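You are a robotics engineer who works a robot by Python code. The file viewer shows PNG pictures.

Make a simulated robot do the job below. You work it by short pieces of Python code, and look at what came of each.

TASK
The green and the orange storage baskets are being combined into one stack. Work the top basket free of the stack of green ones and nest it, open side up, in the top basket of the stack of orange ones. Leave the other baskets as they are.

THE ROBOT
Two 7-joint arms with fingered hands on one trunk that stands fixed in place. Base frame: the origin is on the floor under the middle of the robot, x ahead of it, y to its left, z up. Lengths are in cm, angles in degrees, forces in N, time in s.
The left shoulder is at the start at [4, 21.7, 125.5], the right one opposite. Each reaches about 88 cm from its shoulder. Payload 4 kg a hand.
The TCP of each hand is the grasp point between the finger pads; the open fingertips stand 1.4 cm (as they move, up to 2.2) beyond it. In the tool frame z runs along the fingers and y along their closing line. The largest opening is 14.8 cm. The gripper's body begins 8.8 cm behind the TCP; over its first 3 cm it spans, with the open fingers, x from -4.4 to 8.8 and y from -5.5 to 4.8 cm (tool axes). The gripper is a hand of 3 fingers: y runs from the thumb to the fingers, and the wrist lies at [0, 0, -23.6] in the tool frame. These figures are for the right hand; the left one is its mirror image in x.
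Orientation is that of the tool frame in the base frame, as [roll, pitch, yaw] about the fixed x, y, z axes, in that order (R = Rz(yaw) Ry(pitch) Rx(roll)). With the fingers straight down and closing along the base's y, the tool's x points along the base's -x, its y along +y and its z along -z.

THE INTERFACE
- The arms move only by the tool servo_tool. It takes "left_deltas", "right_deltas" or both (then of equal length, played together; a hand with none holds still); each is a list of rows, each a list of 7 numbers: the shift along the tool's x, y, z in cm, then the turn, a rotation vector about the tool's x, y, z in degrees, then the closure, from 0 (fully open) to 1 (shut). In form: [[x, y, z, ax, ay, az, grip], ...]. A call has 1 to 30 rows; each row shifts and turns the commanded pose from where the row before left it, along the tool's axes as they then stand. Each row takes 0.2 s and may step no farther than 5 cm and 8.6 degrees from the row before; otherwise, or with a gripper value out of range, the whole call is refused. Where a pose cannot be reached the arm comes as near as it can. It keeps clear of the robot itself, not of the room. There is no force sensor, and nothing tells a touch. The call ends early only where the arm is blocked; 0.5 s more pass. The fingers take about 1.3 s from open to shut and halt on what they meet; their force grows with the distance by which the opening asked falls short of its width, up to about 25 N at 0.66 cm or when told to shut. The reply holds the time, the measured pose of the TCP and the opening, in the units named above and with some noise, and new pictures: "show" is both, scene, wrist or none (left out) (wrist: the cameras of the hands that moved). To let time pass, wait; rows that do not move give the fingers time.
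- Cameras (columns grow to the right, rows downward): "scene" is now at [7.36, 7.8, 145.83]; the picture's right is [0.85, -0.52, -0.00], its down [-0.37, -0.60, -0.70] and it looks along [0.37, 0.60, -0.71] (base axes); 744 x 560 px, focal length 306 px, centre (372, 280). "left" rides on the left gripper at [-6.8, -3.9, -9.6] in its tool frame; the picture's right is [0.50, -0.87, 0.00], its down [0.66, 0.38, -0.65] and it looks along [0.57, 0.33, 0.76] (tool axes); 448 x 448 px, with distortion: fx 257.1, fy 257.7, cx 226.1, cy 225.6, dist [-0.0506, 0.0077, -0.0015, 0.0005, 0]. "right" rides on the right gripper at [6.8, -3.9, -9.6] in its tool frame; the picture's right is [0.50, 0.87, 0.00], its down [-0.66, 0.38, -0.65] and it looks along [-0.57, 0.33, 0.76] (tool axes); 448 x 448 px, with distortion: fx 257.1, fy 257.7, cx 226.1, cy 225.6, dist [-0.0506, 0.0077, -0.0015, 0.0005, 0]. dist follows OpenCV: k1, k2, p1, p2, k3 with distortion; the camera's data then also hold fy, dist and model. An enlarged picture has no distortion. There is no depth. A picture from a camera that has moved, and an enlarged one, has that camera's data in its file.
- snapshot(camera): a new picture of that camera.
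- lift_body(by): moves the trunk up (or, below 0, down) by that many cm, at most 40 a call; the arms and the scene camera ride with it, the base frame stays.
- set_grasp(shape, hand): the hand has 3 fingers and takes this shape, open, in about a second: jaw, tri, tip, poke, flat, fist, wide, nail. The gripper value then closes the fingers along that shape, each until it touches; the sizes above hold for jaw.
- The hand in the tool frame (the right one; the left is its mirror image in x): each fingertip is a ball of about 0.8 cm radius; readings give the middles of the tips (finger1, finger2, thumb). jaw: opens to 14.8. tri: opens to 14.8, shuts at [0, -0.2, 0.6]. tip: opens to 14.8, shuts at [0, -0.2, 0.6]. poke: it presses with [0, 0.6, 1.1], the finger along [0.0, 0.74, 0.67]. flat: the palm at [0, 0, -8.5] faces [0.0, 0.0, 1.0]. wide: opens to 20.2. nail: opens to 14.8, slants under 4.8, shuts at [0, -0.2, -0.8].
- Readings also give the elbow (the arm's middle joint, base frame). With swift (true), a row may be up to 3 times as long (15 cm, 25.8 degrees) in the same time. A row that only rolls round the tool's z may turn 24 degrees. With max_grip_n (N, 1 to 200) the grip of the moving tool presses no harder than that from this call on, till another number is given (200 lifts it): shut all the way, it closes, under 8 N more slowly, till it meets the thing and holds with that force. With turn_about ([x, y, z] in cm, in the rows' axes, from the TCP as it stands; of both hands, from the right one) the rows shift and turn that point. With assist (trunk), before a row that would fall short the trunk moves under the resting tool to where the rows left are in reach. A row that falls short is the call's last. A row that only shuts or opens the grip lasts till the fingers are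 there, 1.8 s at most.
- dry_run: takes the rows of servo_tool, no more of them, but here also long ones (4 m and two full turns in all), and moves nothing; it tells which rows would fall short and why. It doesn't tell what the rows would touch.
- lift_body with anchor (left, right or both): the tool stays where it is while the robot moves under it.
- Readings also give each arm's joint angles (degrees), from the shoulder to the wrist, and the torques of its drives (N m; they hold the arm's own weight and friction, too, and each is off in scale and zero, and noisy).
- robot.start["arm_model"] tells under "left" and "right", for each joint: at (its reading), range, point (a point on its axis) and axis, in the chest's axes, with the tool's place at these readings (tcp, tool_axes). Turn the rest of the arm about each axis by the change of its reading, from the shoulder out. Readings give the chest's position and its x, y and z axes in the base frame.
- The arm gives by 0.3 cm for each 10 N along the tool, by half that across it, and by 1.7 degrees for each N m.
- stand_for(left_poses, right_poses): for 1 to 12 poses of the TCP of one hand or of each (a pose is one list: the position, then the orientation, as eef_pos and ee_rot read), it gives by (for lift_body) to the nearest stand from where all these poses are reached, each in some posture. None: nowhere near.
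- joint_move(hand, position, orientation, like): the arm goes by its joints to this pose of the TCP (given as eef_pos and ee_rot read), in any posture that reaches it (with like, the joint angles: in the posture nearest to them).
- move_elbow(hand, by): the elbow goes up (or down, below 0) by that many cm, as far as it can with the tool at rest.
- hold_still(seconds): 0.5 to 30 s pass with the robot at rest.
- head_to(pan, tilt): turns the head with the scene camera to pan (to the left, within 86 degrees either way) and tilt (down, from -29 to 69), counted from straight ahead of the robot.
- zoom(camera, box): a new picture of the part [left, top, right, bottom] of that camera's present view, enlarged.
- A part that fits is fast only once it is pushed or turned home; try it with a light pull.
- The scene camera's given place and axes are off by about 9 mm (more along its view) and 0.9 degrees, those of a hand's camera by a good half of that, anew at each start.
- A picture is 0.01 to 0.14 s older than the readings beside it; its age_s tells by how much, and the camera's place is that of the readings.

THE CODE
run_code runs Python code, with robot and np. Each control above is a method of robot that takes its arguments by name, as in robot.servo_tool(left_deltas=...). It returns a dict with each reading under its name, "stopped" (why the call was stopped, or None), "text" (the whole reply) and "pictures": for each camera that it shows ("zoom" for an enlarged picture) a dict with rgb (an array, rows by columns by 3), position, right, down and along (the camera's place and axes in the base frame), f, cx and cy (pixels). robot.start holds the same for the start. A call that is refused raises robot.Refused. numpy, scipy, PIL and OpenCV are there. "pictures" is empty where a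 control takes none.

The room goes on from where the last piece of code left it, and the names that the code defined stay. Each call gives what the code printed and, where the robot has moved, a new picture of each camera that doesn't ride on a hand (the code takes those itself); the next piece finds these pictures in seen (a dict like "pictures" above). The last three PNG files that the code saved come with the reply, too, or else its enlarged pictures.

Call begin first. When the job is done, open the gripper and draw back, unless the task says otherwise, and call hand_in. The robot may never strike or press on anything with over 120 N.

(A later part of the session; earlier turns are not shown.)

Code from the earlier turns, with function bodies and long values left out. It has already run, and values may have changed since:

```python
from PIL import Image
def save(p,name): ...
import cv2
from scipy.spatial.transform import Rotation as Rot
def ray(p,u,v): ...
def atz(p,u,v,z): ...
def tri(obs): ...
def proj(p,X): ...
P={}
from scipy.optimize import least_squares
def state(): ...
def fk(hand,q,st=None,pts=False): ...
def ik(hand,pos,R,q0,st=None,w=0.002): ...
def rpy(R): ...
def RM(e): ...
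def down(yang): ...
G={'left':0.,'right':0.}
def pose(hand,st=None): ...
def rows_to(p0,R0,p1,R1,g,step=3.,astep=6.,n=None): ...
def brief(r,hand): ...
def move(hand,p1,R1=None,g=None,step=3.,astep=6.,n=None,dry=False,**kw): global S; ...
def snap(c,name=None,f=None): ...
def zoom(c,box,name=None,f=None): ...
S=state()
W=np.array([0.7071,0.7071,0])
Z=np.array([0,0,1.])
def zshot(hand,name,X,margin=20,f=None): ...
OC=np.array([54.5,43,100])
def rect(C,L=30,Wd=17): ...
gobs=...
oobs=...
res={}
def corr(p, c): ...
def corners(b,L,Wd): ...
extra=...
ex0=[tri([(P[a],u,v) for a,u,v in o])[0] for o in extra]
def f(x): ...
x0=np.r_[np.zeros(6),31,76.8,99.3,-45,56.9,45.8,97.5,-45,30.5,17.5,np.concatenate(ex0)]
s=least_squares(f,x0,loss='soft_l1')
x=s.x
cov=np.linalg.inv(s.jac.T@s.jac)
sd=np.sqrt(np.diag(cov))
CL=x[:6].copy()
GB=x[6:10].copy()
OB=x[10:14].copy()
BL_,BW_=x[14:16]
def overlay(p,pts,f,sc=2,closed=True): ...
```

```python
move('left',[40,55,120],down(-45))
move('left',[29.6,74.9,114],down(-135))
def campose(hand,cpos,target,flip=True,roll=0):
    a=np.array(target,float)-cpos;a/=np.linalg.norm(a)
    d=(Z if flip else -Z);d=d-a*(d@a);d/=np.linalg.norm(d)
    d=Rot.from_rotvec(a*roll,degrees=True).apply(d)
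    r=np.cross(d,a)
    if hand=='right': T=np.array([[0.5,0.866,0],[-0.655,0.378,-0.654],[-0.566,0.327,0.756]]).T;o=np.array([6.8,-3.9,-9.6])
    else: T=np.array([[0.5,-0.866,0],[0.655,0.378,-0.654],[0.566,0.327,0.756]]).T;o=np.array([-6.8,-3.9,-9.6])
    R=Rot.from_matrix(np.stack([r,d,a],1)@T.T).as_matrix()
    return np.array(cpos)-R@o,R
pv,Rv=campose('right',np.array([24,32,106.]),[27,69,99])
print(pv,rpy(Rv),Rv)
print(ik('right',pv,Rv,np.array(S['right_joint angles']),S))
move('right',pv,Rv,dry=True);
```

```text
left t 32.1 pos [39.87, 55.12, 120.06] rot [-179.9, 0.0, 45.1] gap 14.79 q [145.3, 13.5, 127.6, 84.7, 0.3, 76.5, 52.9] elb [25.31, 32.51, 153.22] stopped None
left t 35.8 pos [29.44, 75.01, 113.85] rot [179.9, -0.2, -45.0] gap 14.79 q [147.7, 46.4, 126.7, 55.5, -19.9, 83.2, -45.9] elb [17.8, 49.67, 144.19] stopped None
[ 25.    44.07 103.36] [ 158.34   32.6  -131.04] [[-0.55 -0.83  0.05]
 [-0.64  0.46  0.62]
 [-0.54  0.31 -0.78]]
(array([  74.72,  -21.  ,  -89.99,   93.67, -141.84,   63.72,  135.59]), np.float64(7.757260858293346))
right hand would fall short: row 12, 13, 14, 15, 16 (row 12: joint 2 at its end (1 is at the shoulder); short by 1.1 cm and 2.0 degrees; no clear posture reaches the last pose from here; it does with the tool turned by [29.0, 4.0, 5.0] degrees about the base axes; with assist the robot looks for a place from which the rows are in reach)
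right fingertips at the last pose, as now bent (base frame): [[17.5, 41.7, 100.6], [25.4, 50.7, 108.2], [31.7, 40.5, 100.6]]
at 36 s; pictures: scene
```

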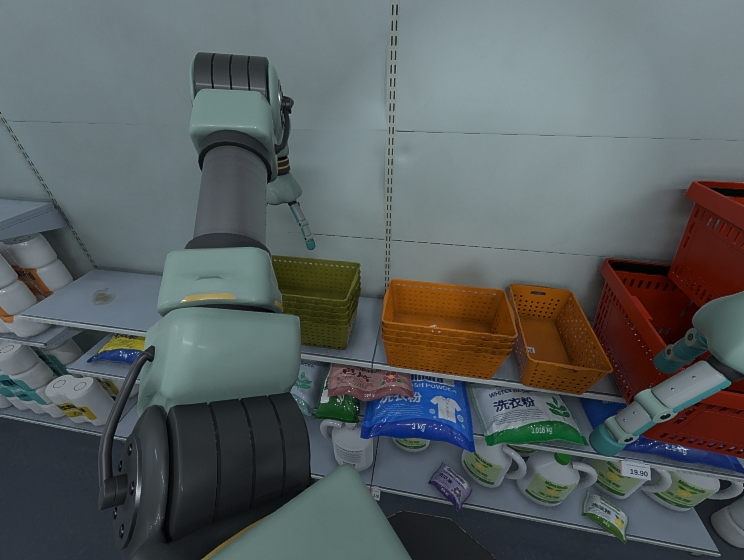

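```python
q0=np.array(S['right_joint angles'])
for cp in ([30,15,108],[32,22,108],[28,10,106]):
  for roll in(-90,-60,-30,0,30,60,90):
    pv,Rv=campose('right',np.array(cp,float),[33,68,99],roll=roll)
    q,e=ik('right',pv,Rv,q0,S)
    print(cp,roll,pv.round(0),Rv[:,2],q.round(0),round(e,1),fk('right',q,S,True)[2][3].round(0))
```

```text
[30, 15, 108] -90 [ 31.  27. 106.] [ 0.7   0.71 -0.13] [ 125.  -21. -108.  121. -162.   77.  127.] 14.9 [ 32.  -6. 144.]
[30, 15, 108] -60 [ 31.  27. 106.] [ 0.6   0.66 -0.45] [ 116.  -21. -109.  119. -162.   76.  144.] 6.6 [ 34.  -6. 139.]
[30, 15, 108] -30 [ 31.  27. 106.] [ 0.36  0.63 -0.68] [  98.  -15. -102.  119. -162.   79.  146.] 0.0 [ 38.  -9. 130.]
[30, 15, 108] 0 [ 31.  27. 106.] [ 0.04  0.64 -0.77] [  84.   -7.  -88.  110. -136.   71.  135.] 0.0 [ 40. -14. 122.]
[30, 15, 108] 30 [ 31.  27. 106.] [-0.29  0.67 -0.68] [  73.   -4.  -79.   98. -112.   70.  127.] 0.0 [ 39. -16. 116.]
[30, 15, 108] 60 [ 30.  27. 106.] [-0.53  0.72 -0.45] [ 61.  -4. -70.  87. -96.  73. 123.] 0.0 [ 36. -16. 109.]
[30, 15, 108] 90 [ 30.  27. 106.] [-0.61  0.78 -0.13] [ 50.  -5. -63.  80. -85.  76. 127.] 0.0 [ 32. -16. 103.]
[32, 22, 108] -90 [ 33.  34. 106.] [ 0.67  0.73 -0.15] [ 111.  -21. -107.  106. -162.   67.  112.] 14.4 [ 35.  -6. 137.]
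[32, 22, 108] -60 [ 33.  34. 105.] [ 0.58  0.67 -0.47] [ 103.  -21. -105.  106. -162.   71.  127.] 6.4 [ 36.  -6. 132.]
[32, 22, 108] -30 [ 32.  34. 105.] [ 0.34  0.63 -0.7 ] [  88.  -21.  -95.  101. -158.   79.  126.] 0.0 [ 37.  -6. 124.]
[32, 22, 108] 0 [ 32.  34. 105.] [ 0.01  0.62 -0.79] [  85.  -17.  -89.   91. -127.   66.  125.] 0.0 [ 38.  -8. 123.]
[32, 22, 108] 30 [ 32.  34. 105.] [-0.31  0.64 -0.7 ] [  75.  -16.  -79.   78. -106.   71.  115.] 0.0 [ 37.  -8. 117.]
[32, 22, 108] 60 [ 32.  34. 105.] [-0.55  0.69 -0.47] [ 65. -17. -71.  65. -93.  77. 112.] 0.0 [ 35.  -8. 112.]
[32, 22, 108] 90 [ 32.  34. 106.] [-0.64  0.76 -0.15] [ 56. -18. -64.  56. -83.  81. 116.] 0.0 [ 33.  -8. 108.]
[28, 10, 106] -90 [ 29.  22. 105.] [ 0.72  0.69 -0.09] [ 131.  -21. -108.  130. -162.   84.  136.] 16.7 [ 30.  -6. 146.]
[28, 10, 106] -60 [ 29.  22. 104.] [ 0.63  0.66 -0.41] [ 121.  -21. -110.  128. -162.   80.  153.] 8.7 [ 33.  -6. 142.]
[28, 10, 106] -30 [ 29.  22. 104.] [ 0.38  0.65 -0.65] [ 112.  -16. -112.  128. -162.   70.  170.] 2.3 [ 36.  -9. 138.]
[28, 10, 106] 0 [ 29.  22. 104.] [ 0.06  0.67 -0.74] [  80.    0.  -89.  123. -146.   74.  141.] 0.0 [ 40. -19. 119.]
[28, 10, 106] 30 [ 29.  22. 104.] [-0.27  0.71 -0.65] [  69.    4.  -79.  111. -118.   67.  133.] 0.0 [ 38. -21. 113.]
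[28, 10, 106] 60 [ 29.  22. 104.] [-0.5   0.76 -0.42] [ 56.   5. -69. 100. -98.  70. 127.] 0.0 [ 35. -22. 106.]
[28, 10, 106] 90 [ 29.  22. 104.] [-0.59  0.8  -0.09] [ 44.   3. -62.  91. -85.  73. 127.] 0.0 [ 30. -21. 100.]
at 36 s; pictures: none, as the robot has not moved
```

```python
pv,Rv=campose('right',np.array([27,20,106.]),[33,68,99])
r=move('right',pv,Rv,dry=True)
if 'every row' in r['text']:
    move('right',pv,Rv)
def flip(p):
    q=dict(p);h,w=p['rgb'].shape[:2]
    q['rgb']=np.ascontiguousarray(p['rgb'][::-1,::-1]);q['right']=-np.array(p['right']);q['down']=-np.array(p['down']);q['cx']=w-1-p['cx'];q['cy']=h-1-p['cy']
    return q
def big(p,f,sc=2,gain=1.5):
    im=cv2.resize(p['rgb'],None,fx=sc,fy=sc,interpolation=cv2.INTER_CUBIC)
    Image.fromarray(np.clip(im*gain,0,255).astype(np.uint8)).save(f)
def rview(X,half,f,name=None,sc=2):
    p=snap('right');c=np.clip(proj(p,X)[0],half,447-half).astype(int)
    z=flip(zoom('right',[int(c[0]-half),int(c[1]-half),int(c[0]+half),int(c[1]+half)]));big(z,f,sc)
    if name:P[name]=z
    return z
big(flip(snap('right')),'a.png',1)
rview([29,72,99],80,'b.png','rv1')
robot.set_grasp(shape='wide',hand='left'); S=state(); print(S['left_fingertips'],S['left_finger_gap'])
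snap('left','l8','c.png');
```

```text
every row is in reach
right fingertips at the last pose, as now bent (base frame): [[20.9, 30.2, 100.9], [29.1, 38.5, 109.0], [35.0, 28.4, 101.0]]
right t 39.6 pos [28.6, 31.92, 104.08] rot [156.8, 34.6, -134.5] gap 14.75 q [85.0, -15.7, -92.7, 106.1, -143.4, 70.0, 147.7] elb [38.17, -8.92, 122.7] stopped None
[[-9.56, 5.52, -1.23], [9.59, 5.49, -1.1], [0.03, -10.89, -1.35]] 20.19
at 41 s; pictures: scene, a.png, b.png, c.png
```

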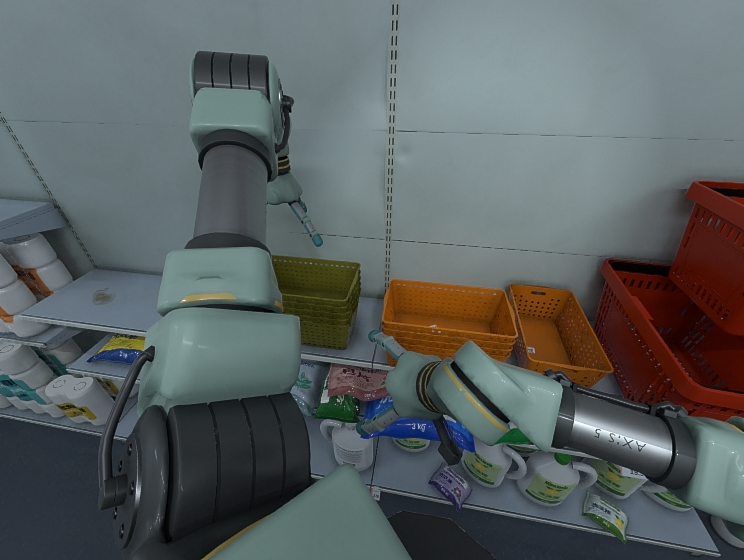

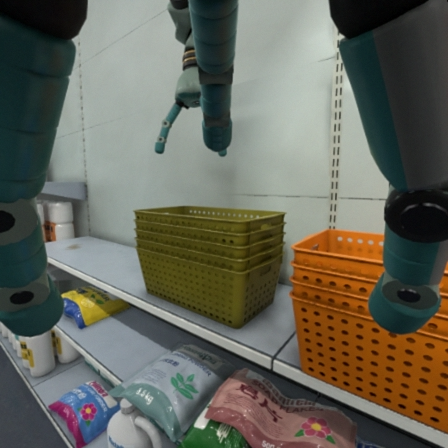

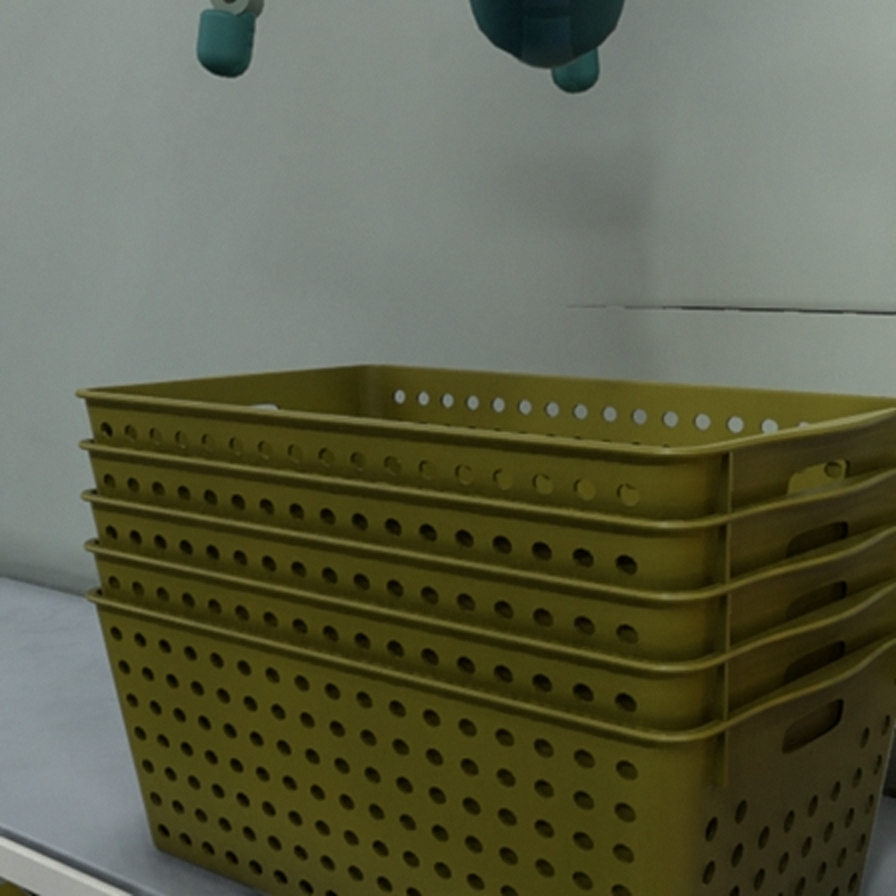

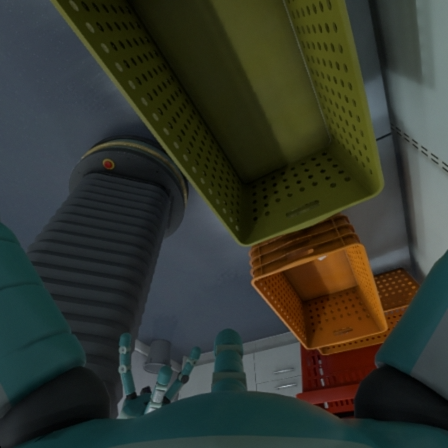

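```python
def grip(hand,g,n=1,**kw):
    global S
    G[hand]=g
    r=robot.servo_tool(**{hand+'_deltas':[[0,0,0,0,0,0,g]]*n},**kw);S=r
    t=np.array(r[hand+'_fingertips'])
    print('g',g,'gap',r[hand+'_finger_gap'],'tips',t.tolist(),'r',np.hypot(t[:,0],t[:,1]),'pos',r[hand+'_eef_pos'],r['stopped'])
    return r
for g in(0.35,0.25,0.2,0.15,0.1,0.05,0.35): grip('left',g,2)
print(S['left_joint torques'])
rview([29,72,110],80,'b.png');
```

```text
g 0.35 gap 12.56 tips [[-6.27, 3.75, 0.54], [6.33, 3.66, 0.57], [0.05, -7.31, 0.54]] r [7.31 7.31 7.31] pos [29.45, 75.01, 113.88] None
g 0.25 gap 15.12 tips [[-7.33, 4.21, 0.51], [7.21, 4.16, 0.57], [0.02, -8.37, 0.5]] r [8.45 8.32 8.37] pos [29.45, 75.01, 113.88] None
g 0.2 gap 15.91 tips [[-7.7, 4.33, 0.18], [7.61, 4.51, 0.24], [-0.02, -8.87, 0.21]] r [8.83 8.85 8.87] pos [29.45, 75.01, 113.88] None
g 0.15 gap 16.97 tips [[-8.08, 4.73, -0.12], [8.08, 4.77, -0.08], [0.09, -9.43, -0.09]] r [9.36 9.38 9.43] pos [29.45, 75.01, 113.88] None
g 0.1 gap 18.1 tips [[-8.47, 4.93, -0.57], [8.62, 5.01, -0.5], [0.02, -9.92, -0.49]] r [9.8  9.97 9.92] pos [29.45, 75.01, 113.88] None
g 0.05 gap 19.09 tips [[-9.0, 5.17, -0.88], [8.92, 5.19, -0.81], [0.01, -10.41, -0.9]] r [10.38 10.32 10.41] pos [29.45, 75.01, 113.88] None
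g 0.35 gap 12.95 tips [[-6.3, 3.7, 0.57], [6.4, 3.78, 0.61], [-0.04, -7.36, 0.61]] r [7.31 7.43 7.36] pos [29.45, 75.01, 113.88] None
[7.45, -15.97, -0.51, -5.43, -0.08, -0.04, -0.06]
at 50 s; pictures: scene, b.png
```

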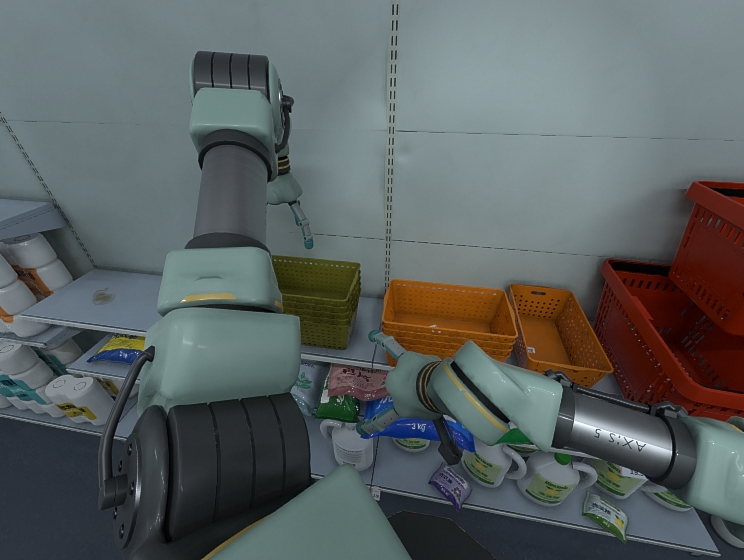

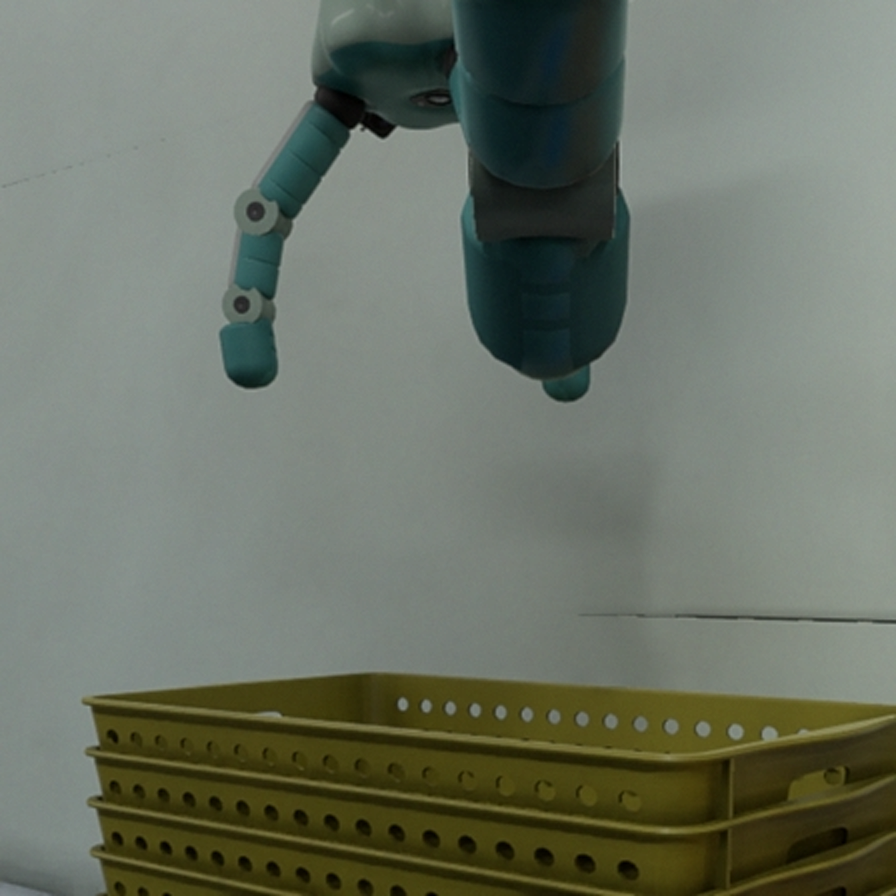

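```python
RG=down(-135.1)
pg=np.r_[GB[:2],0]-2.37*W
move('left',pg+[0,0,103],RG)
move('left',pg+[0,0,96.6],RG,step=1.5)
move('left',pg+[0,0,96.6],RG)
print(S['left_joint torques'])
rview([29,72,99],90,'a.png','rv2')
big(snap('left','l9'),'b.png')
```

```text
left t 51.8 pos [29.61, 74.66, 102.94] rot [179.9, -0.2, -44.9] gap 12.96 q [138.6, 51.2, 133.2, 62.2, -12.1, 65.6, -40.5] elb [19.47, 51.5, 140.55] stopped None
left t 53.4 pos [29.37, 75.0, 96.89] rot [-179.7, 0.5, -45.5] gap 12.96 q [128.5, 53.6, 137.0, 61.8, -3.5, 58.7, -42.8] elb [21.06, 52.44, 136.46] stopped None
left t 54.2 pos [29.55, 74.87, 96.72] rot [179.6, -0.1, -44.9] gap 12.96 q [126.6, 53.5, 137.2, 61.1, -1.5, 59.8, -43.8] elb [21.47, 52.05, 135.75] stopped None
[8.08, -12.28, -1.26, -4.43, 0.02, -0.14, -0.14]
at 54 s; pictures: scene, a.png, b.png
```

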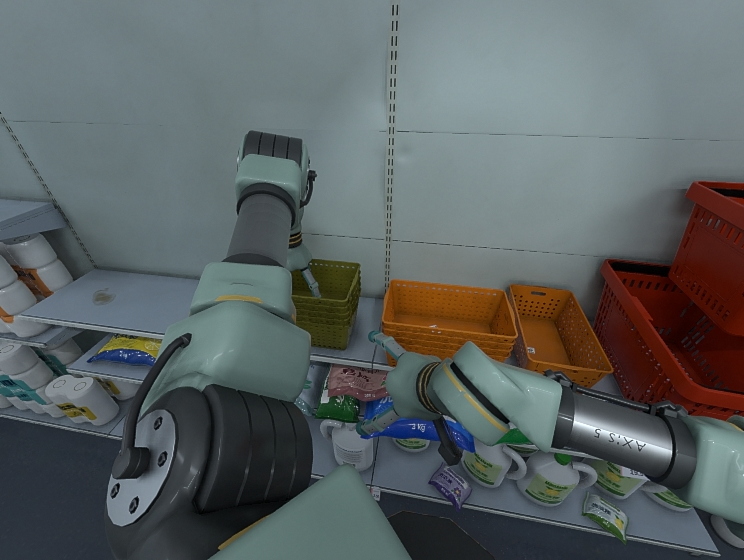

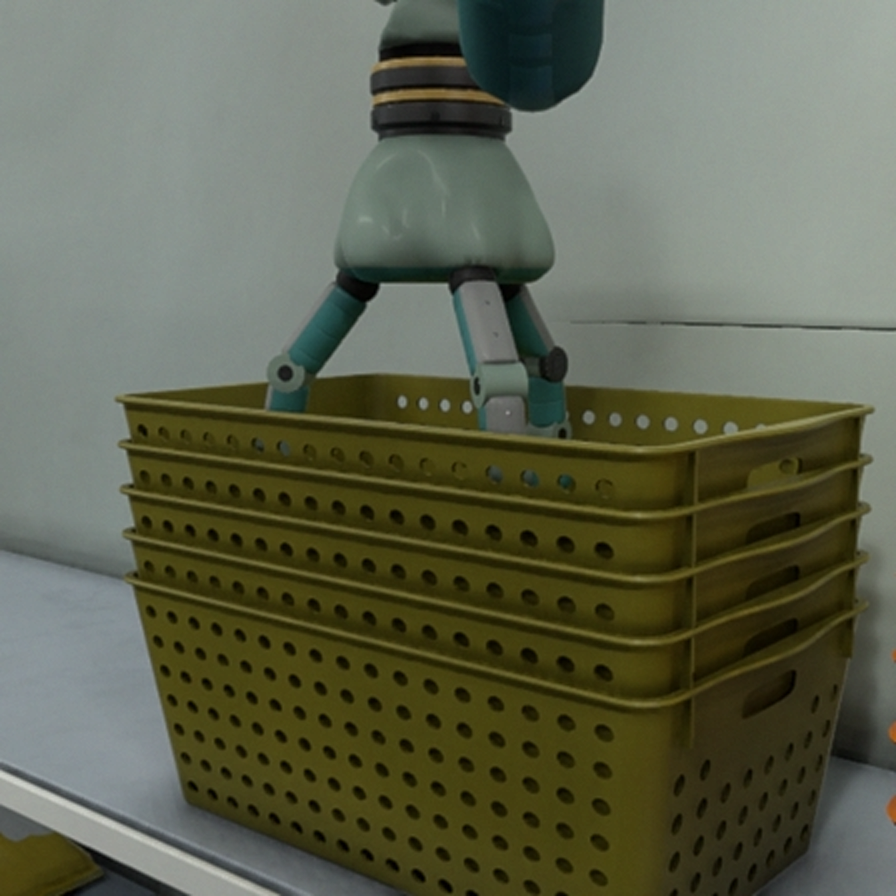

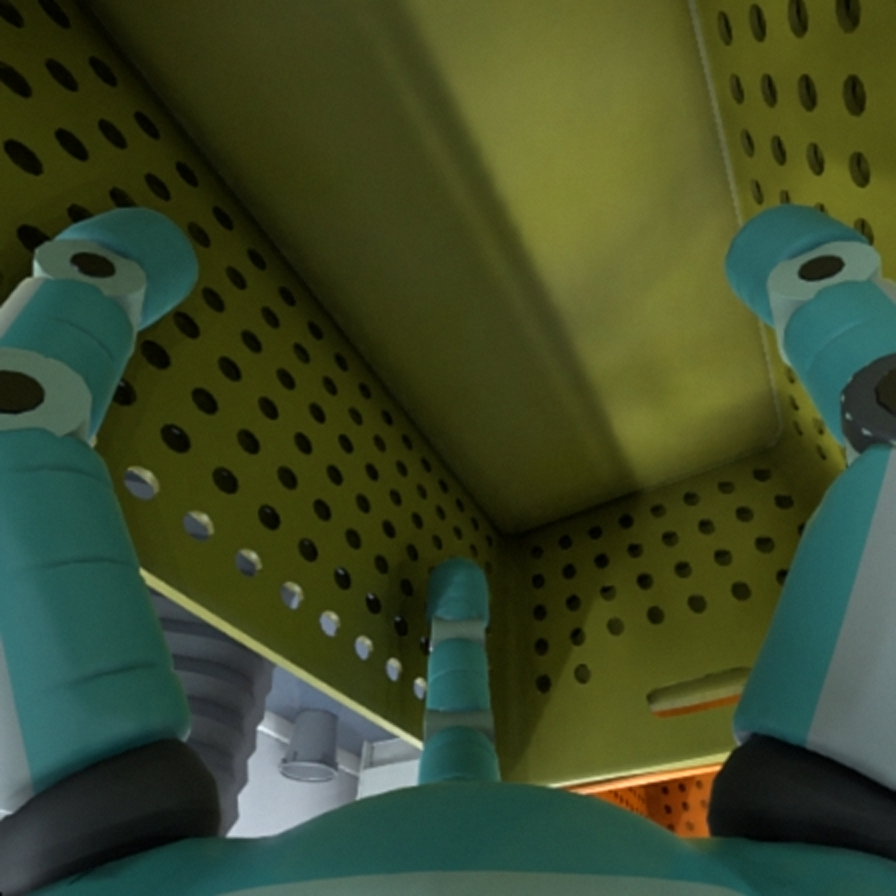

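```python
for g in(0.22,0.17,0.14,0.11,0.08): 
    grip('left',g,2); print(S['left_joint torques'])
rview([29,72,99],90,'a.png','rv3')
big(snap('left','l10'),'b.png')
```

```text
g 0.22 gap 15.49 tips [[-7.53, 4.36, 0.33], [7.46, 4.29, 0.32], [-0.01, -8.73, 0.27]] r [8.7  8.61 8.73] pos [29.53, 74.88, 96.73] None
[8.39, -12.0, -1.42, -4.44, -0.06, -0.05, -0.08]
g 0.17 gap 16.53 tips [[-8.04, 4.59, 0.05], [7.87, 4.64, 0.0], [0.02, -9.22, 0.01]] r [9.26 9.14 9.22] pos [29.53, 74.88, 96.72] None
[8.45, -11.87, -1.2, -4.42, -0.1, -0.07, -0.09]
g 0.14 gap 17.21 tips [[-8.22, 4.79, -0.2], [8.21, 4.68, -0.2], [0.07, -9.43, -0.29]] r [9.51 9.45 9.43] pos [29.53, 74.88, 96.72] None
[8.51, -11.96, -1.34, -4.4, -0.07, -0.05, -0.07]
g 0.11 gap 17.78 tips [[-8.4, 4.7, -0.46], [8.5, 4.97, -0.45], [0.08, -9.81, -0.45]] r [9.63 9.85 9.81] pos [29.52, 74.87, 96.72] None
[8.25, -11.98, -1.34, -5.0, -0.02, -0.06, -0.09]
g 0.08 gap 18.32 tips [[-8.7, 4.87, -0.6], [8.72, 4.87, -0.55], [0.01, -9.88, -0.55]] r [9.97 9.99 9.88] pos [29.52, 74.87, 96.72] None
[9.29, -11.78, -1.52, -4.62, -0.02, -0.26, -0.05]
at 60 s; pictures: scene, a.png, b.png
```

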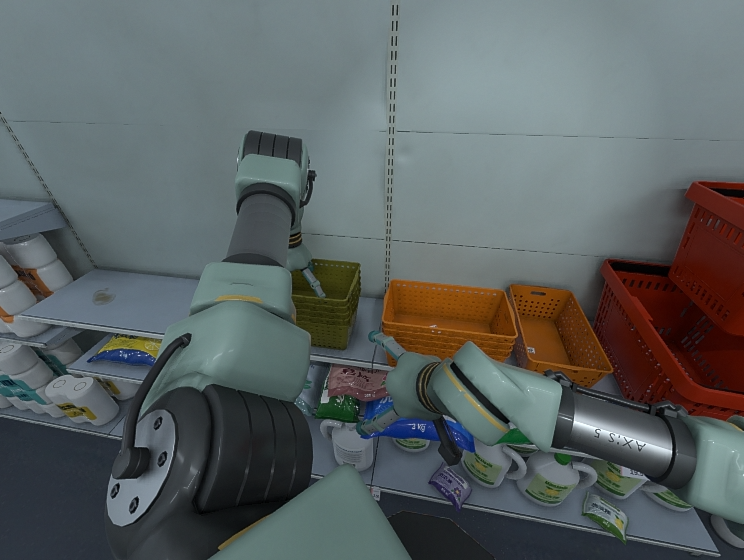

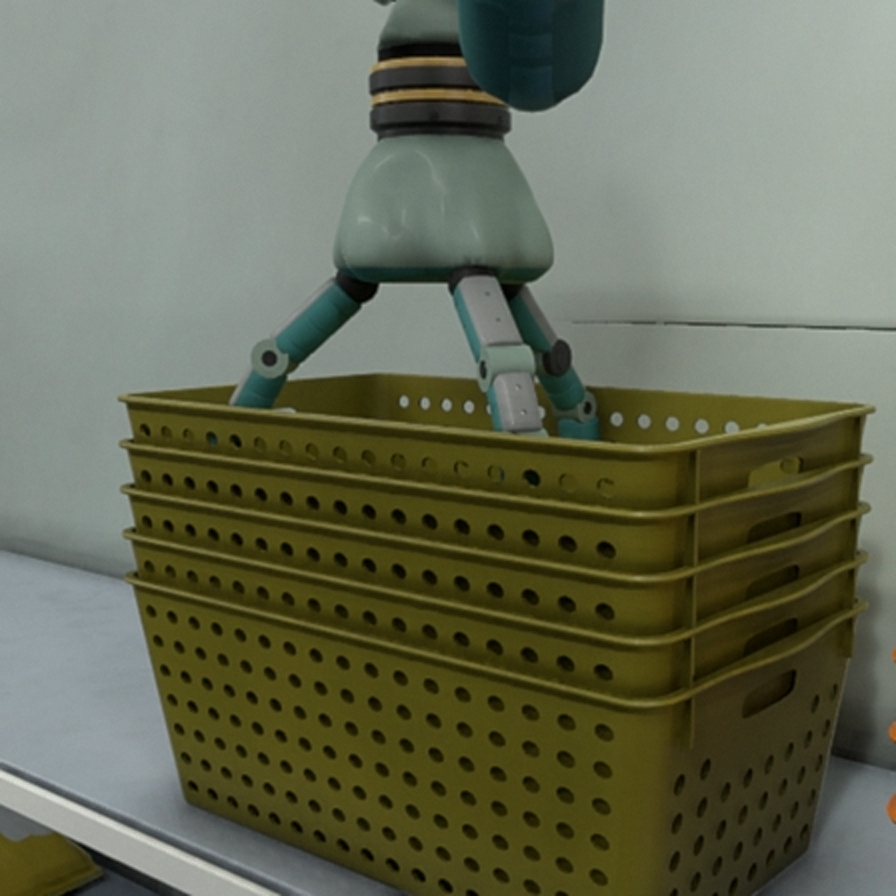

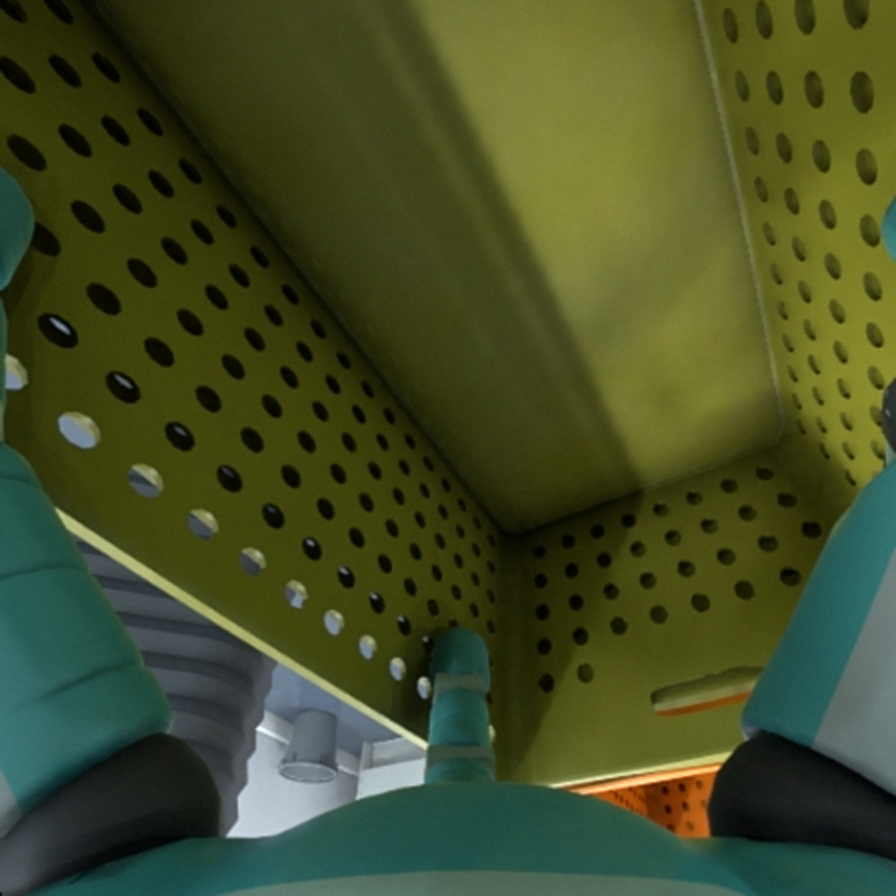

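```python
grip('left',0.04,2); print(S['left_joint torques'])
p0,R0=pose('left')
def up(hand,dz,n,**kw):
    global S
    p,R=pose(hand); d=R.T@np.array([0,0,dz/n])
    r=robot.servo_tool(**{hand+'_deltas':[[float(d[0]),float(d[1]),float(d[2]),0,0,0,G[hand]]]*n},**kw);S=r;brief(r,hand)
    print('  tq',r[hand+'_joint torques'],'tips',r[hand+'_fingertips']); return r
up('left',1.2,6)
rview([29,72,97],90,'a.png','rv4')
big(snap('left','l11'),'b.png')
```

```text
g 0.04 gap 19.41 tips [[-9.05, 4.95, -0.77], [9.12, 4.95, -0.66], [0.01, -9.92, -0.71]] r [10.32 10.38  9.92] pos [29.53, 74.88, 96.68] None
[8.46, -12.95, -1.03, -4.9, -0.07, 0.01, -0.05]
left t 64.2 pos [29.45, 74.66, 97.63] rot [179.6, -0.1, -44.9] gap 19.26 q [128.3, 52.7, 135.6, 61.5, -1.8, 60.7, -44.2] elb [21.28, 51.92, 136.51] stopped None
  tq [8.31, -12.26, -1.07, -4.74, -0.09, 0.01, -0.07] tips [[-8.84, 4.98, -0.6], [8.9, 4.99, -0.55], [0.02, -10.06, -0.73]]
at 64 s; pictures: scene, a.png, b.png
```

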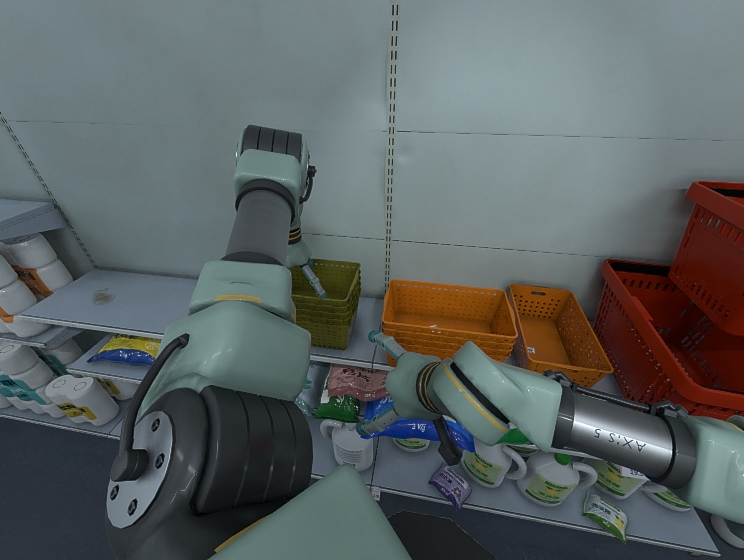

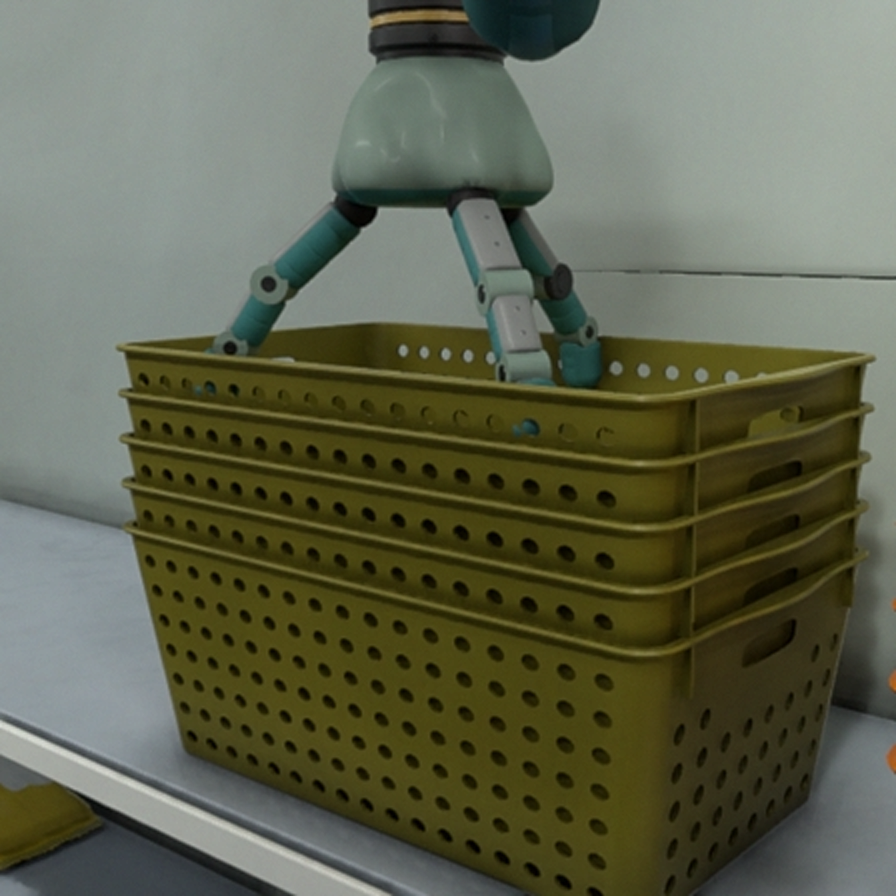

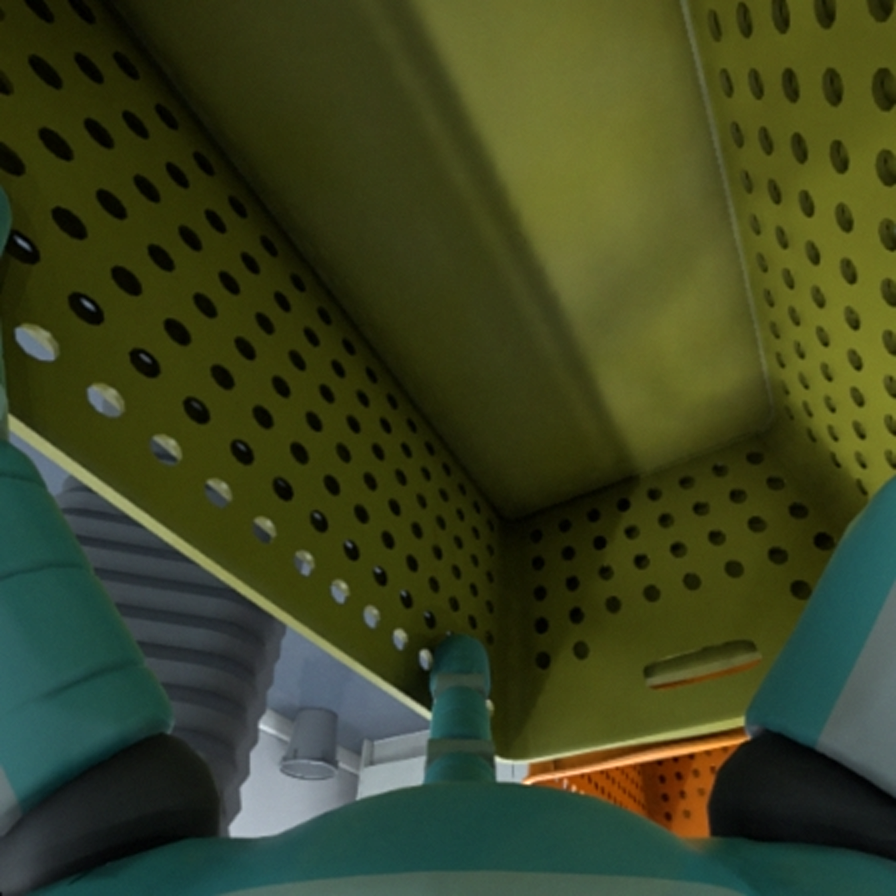

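```python
grip('left',0.32,2)
pg=np.r_[GB[:2],0]-2.25*W+0.05*W
move('left',pg+[0,0,92.2],RG,step=1.5)
move('left',pg+[0,0,92.2],RG)
for g in(0.2,0.15,0.08,0.0): 
    grip('left',g,3); print(S['left_joint torques'])
rview([29,72,97],90,'a.png','rv5')
big(snap('left','l12'),'b.png')
up('left',1.0,6)
rview([29,72,97],90,'c.png','rv6');
```

```text
g 0.32 gap 14.87 tips [[-6.76, 3.91, 0.56], [6.7, 3.87, 0.54], [-0.02, -7.74, 0.57]] r [7.81 7.74 7.74] pos [29.47, 74.68, 97.63] None
left t 66.8 pos [29.71, 74.99, 92.29] rot [180.0, 0.0, -44.9] gap 13.48 q [113.7, 52.3, 137.5, 58.3, 14.0, 59.4, -51.5] elb [23.8, 51.81, 131.74] stopped None
left t 67.3 pos [29.58, 74.77, 92.11] rot [179.9, 0.0, -45.5] gap 13.48 q [113.0, 51.8, 136.6, 58.9, 16.0, 59.5, -53.2] elb [24.31, 51.64, 131.79] stopped None
g 0.2 gap 16.11 tips [[-7.71, 4.43, 0.22], [7.72, 4.33, 0.23], [-0.06, -8.89, 0.16]] r [8.89 8.85 8.89] pos [29.55, 74.77, 92.12] None
[8.64, -7.32, -2.23, -3.76, -0.23, 0.13, -0.1]
g 0.15 gap 17.2 tips [[-8.18, 4.48, -0.07], [8.11, 4.47, -0.08], [-0.08, -8.97, 0.02]] r [9.33 9.26 8.97] pos [29.53, 74.75, 92.08] None
[9.09, -8.5, -2.6, -3.83, -0.12, -0.18, -0.12]
g 0.08 gap 19.32 tips [[-9.08, 4.66, -0.51], [9.1, 4.72, -0.38], [0.01, -8.78, -0.12]] r [10.21 10.25  8.78] pos [29.61, 74.75, 92.07] None
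[8.71, -7.03, -2.56, -4.15, -0.28, 0.05, -0.14]
g 0.0 gap 19.79 tips [[-9.39, 4.28, -0.67], [9.44, 4.32, -0.59], [-0.02, -9.16, -0.37]] r [10.32 10.38  9.16] pos [29.39, 74.8, 92.02] None
[9.56, -8.25, -2.53, -4.25, 0.1, -0.24, -0.06]
left t 79.9 pos [29.45, 74.69, 93.1] rot [-180.0, 0.0, -45.3] gap 19.78 q [113.3, 49.7, 132.4, 60.2, 20.4, 61.5, -56.6] elb [24.92, 50.97, 131.96] stopped None
  tq [10.35, -8.33, -2.84, -4.13, 0.04, -0.18, -0.05] tips [[-9.39, 4.28, -0.67], [9.44, 4.32, -0.59], [-0.02, -9.16, -0.37]]
at 80 s; pictures: scene, a.png, b.png, c.png
```

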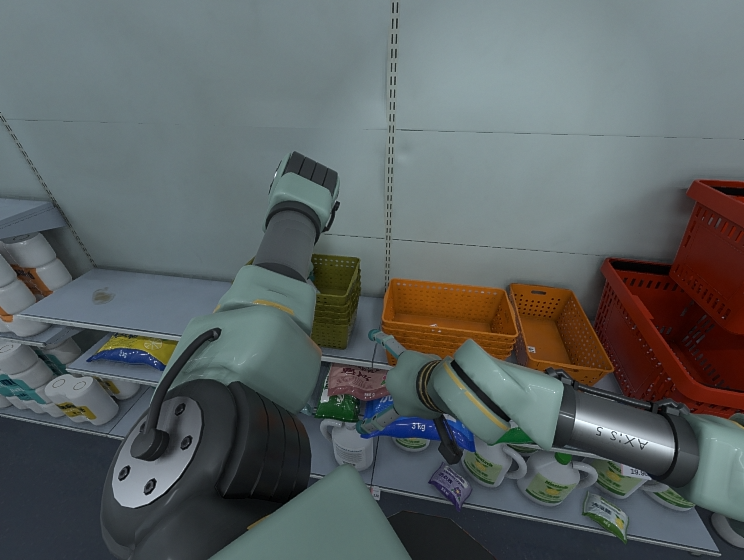

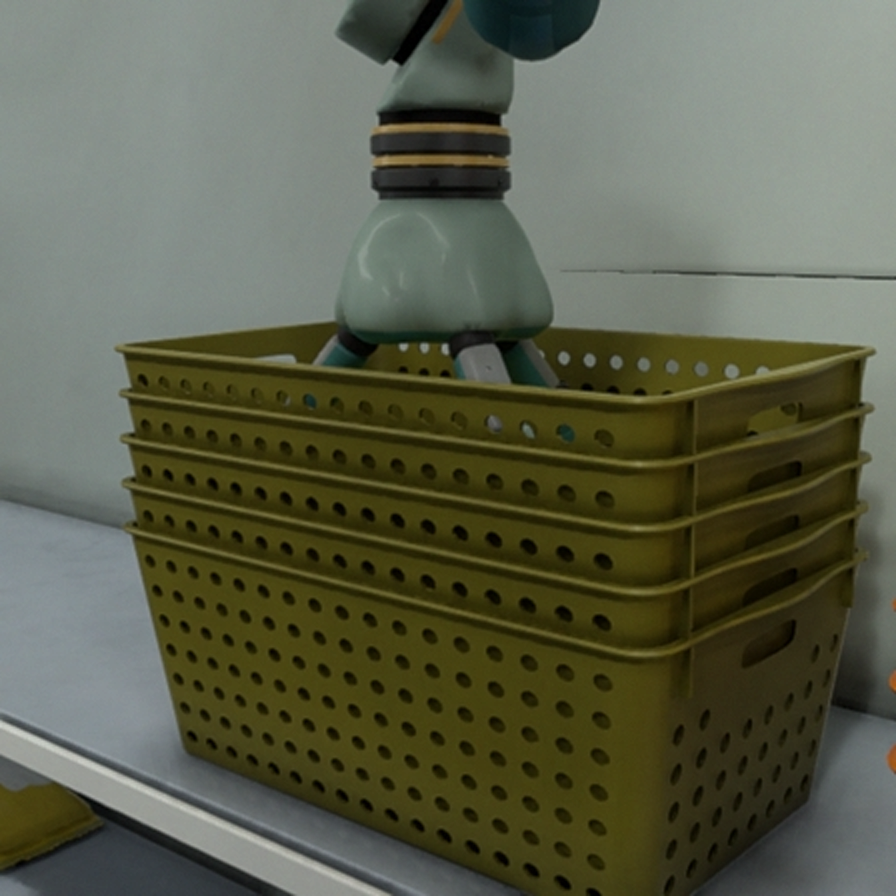

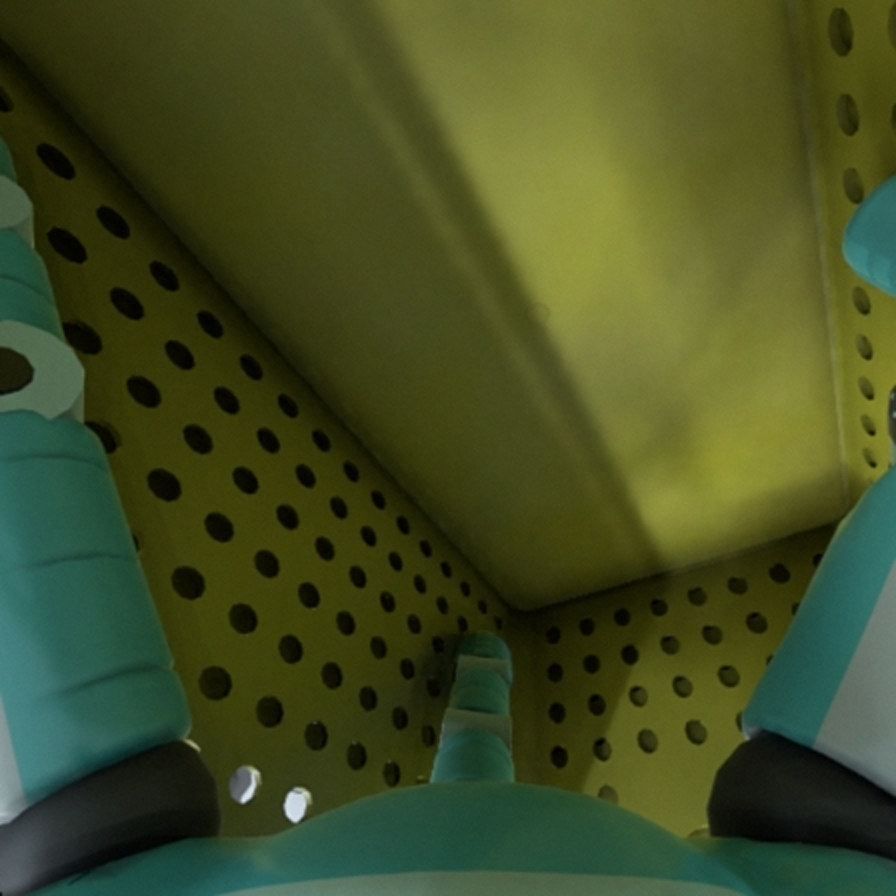

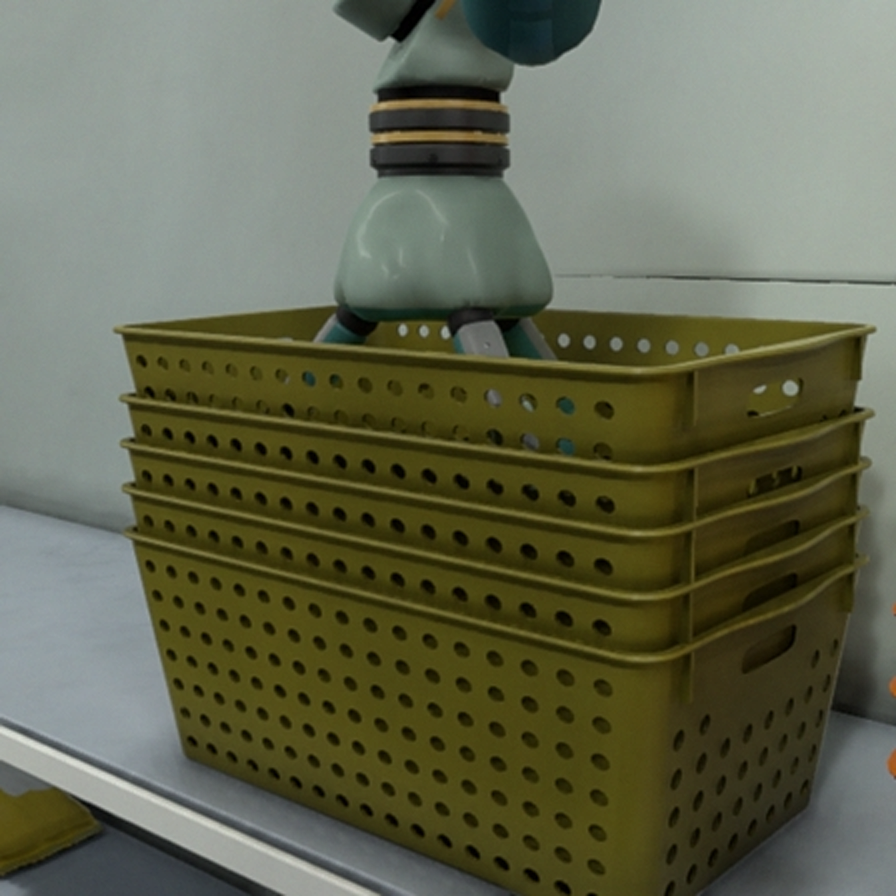

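```python
def slip(a,b):
    g0=cv2.cvtColor(a['rgb'],cv2.COLOR_RGB2GRAY);g1=cv2.cvtColor(b['rgb'],cv2.COLOR_RGB2GRAY)
    out=[]
    for (x0,y0,x1,y1) in[(100,230,200,340),(270,300,380,390),(60,130,160,230)]:
        t=g0[y0:y1,x0:x1];m=9
        c=cv2.matchTemplate(g1[y0-m:y1+m,x0-m:x1+m],t,cv2.TM_CCOEFF_NORMED);_,v,_,l=cv2.minMaxLoc(c)
        out.append((l[0]-m,l[1]-m,round(v,2)))
    return out
snap('left','l13'); print(slip(P['l12'],P['l13']))
pg=pose('left')[0]*[1,1,0]
move('left',pg+[0,0,96],RG,step=0.3); print(slip(P['l13'],snap('left','l14')))
rview([29,72,99],90,'a.png','rv7'); big(P['l14'],'b.png')
```

```text
[(0, 0, 0.68), (0, 0, 0.97), (0, 0, 0.99)]
left t 82.5 pos [29.6, 74.64, 96.16] rot [-180.0, 0.0, -45.3] gap 19.79 q [117.4, 48.2, 128.5, 61.3, 18.9, 64.2, -57.2] elb [25.01, 50.54, 133.98] stopped None
[(0, 2, 0.53), (0, 0, 0.84), (0, 0, 0.92)]
at 83 s; pictures: scene, a.png, b.png
```

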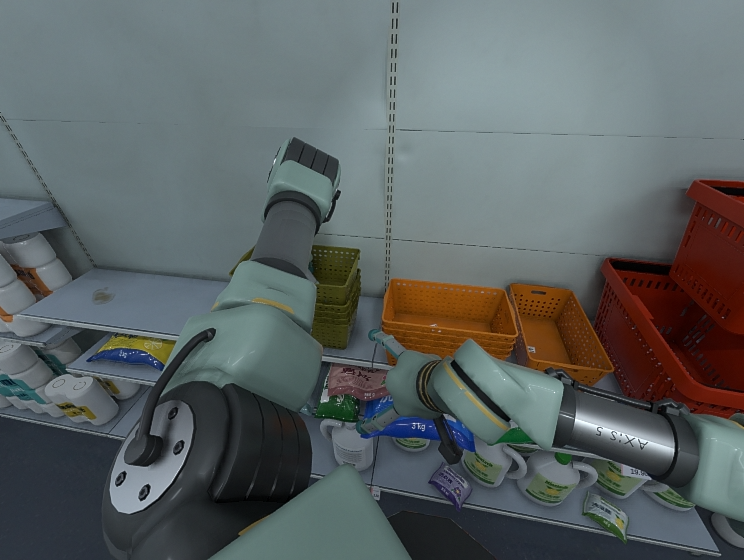

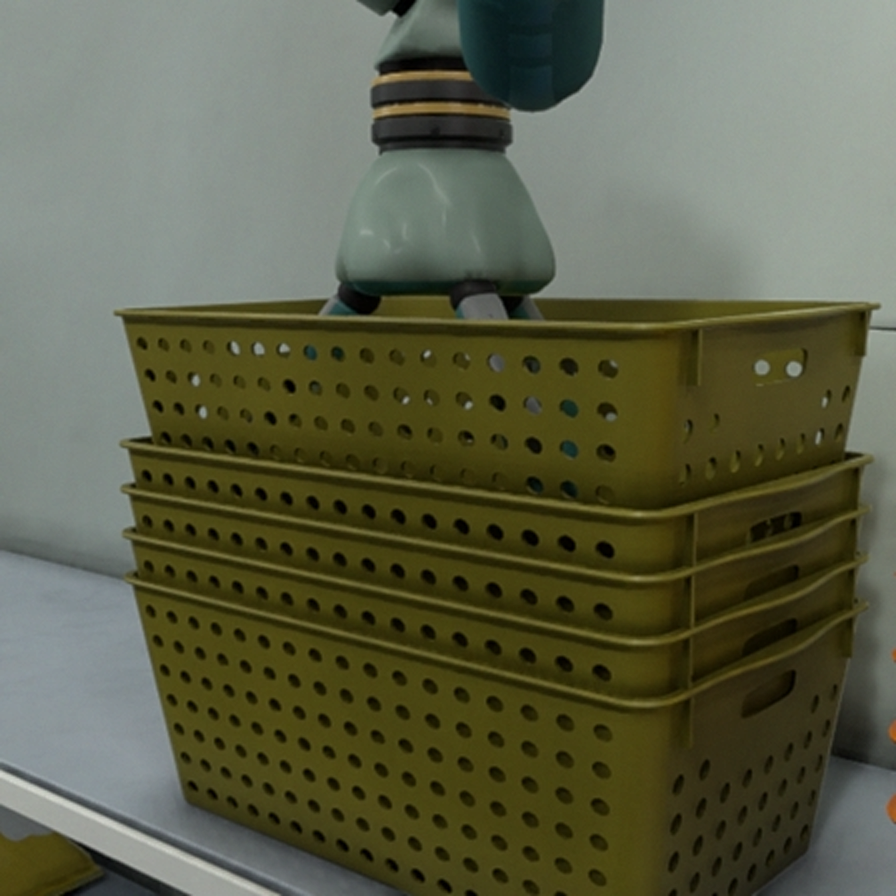

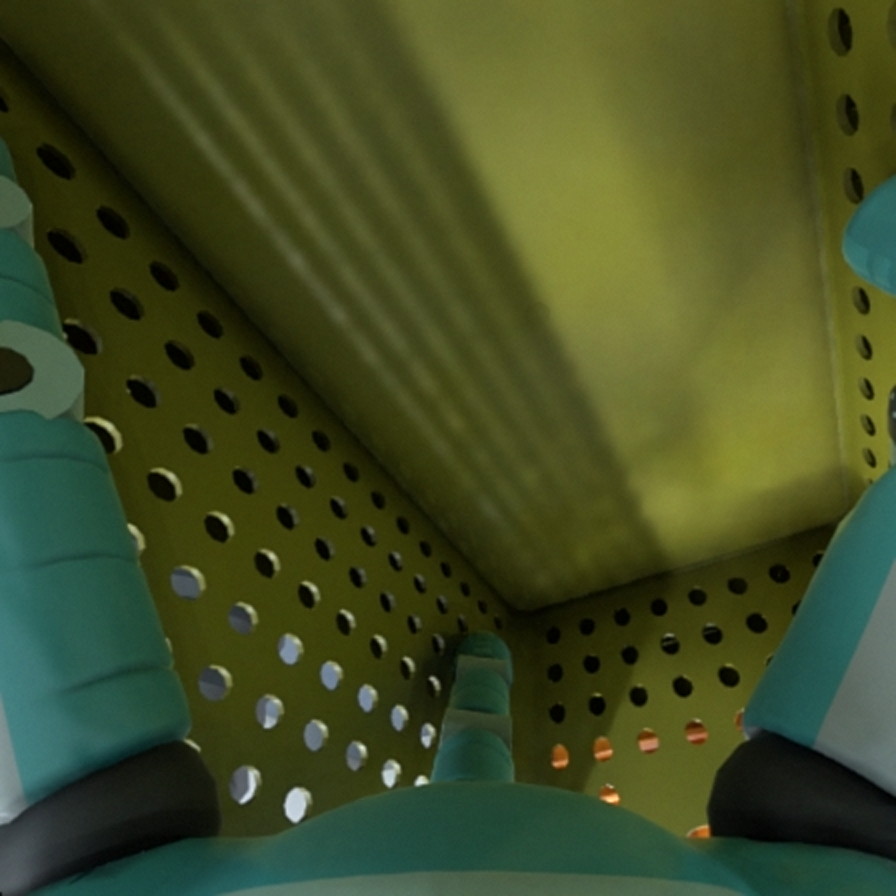

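```python
S=robot.hold_still(seconds=6); sl=slip(P['l14'],snap('left','l15')); print(sl)
if all(abs(a)+abs(b)<=1 for a,b,c in sl):
    move('left',pg+[0,0,104.5],RG,step=0.5); print(slip(P['l14'],snap('left','l16')))
    big(P['l16'],'b.png')
print(S['left_fingertips'])
rview([29,72,101],90,'a.png','rv8')
move('left',[57-2.25*0.707,45.6-2.25*0.707,104.5],RG,dry=True);
```

```text
[(0, 0, 0.99), (0, 0, 1.0), (0, 0, 0.99)]
left t 92.6 pos [29.36, 75.1, 104.45] rot [-180.0, -0.1, -45.1] gap 19.8 q [127.1, 44.2, 118.7, 61.4, 13.7, 74.0, -59.5] elb [24.4, 49.1, 138.72] stopped None
[(-1, 0, 0.26), (9, -9, 0.47), (9, 9, 0.28)]
[[-9.39, 4.28, -0.67], [9.44, 4.32, -0.59], [-0.02, -9.16, -0.37]]
every row is in reach
left fingertips at the last pose, as now bent (base frame): [[45.7, 47.5, 105.0], [59.1, 34.1, 105.0], [62.0, 50.3, 104.9]]
at 93 s; pictures: scene, b.png, a.png
```

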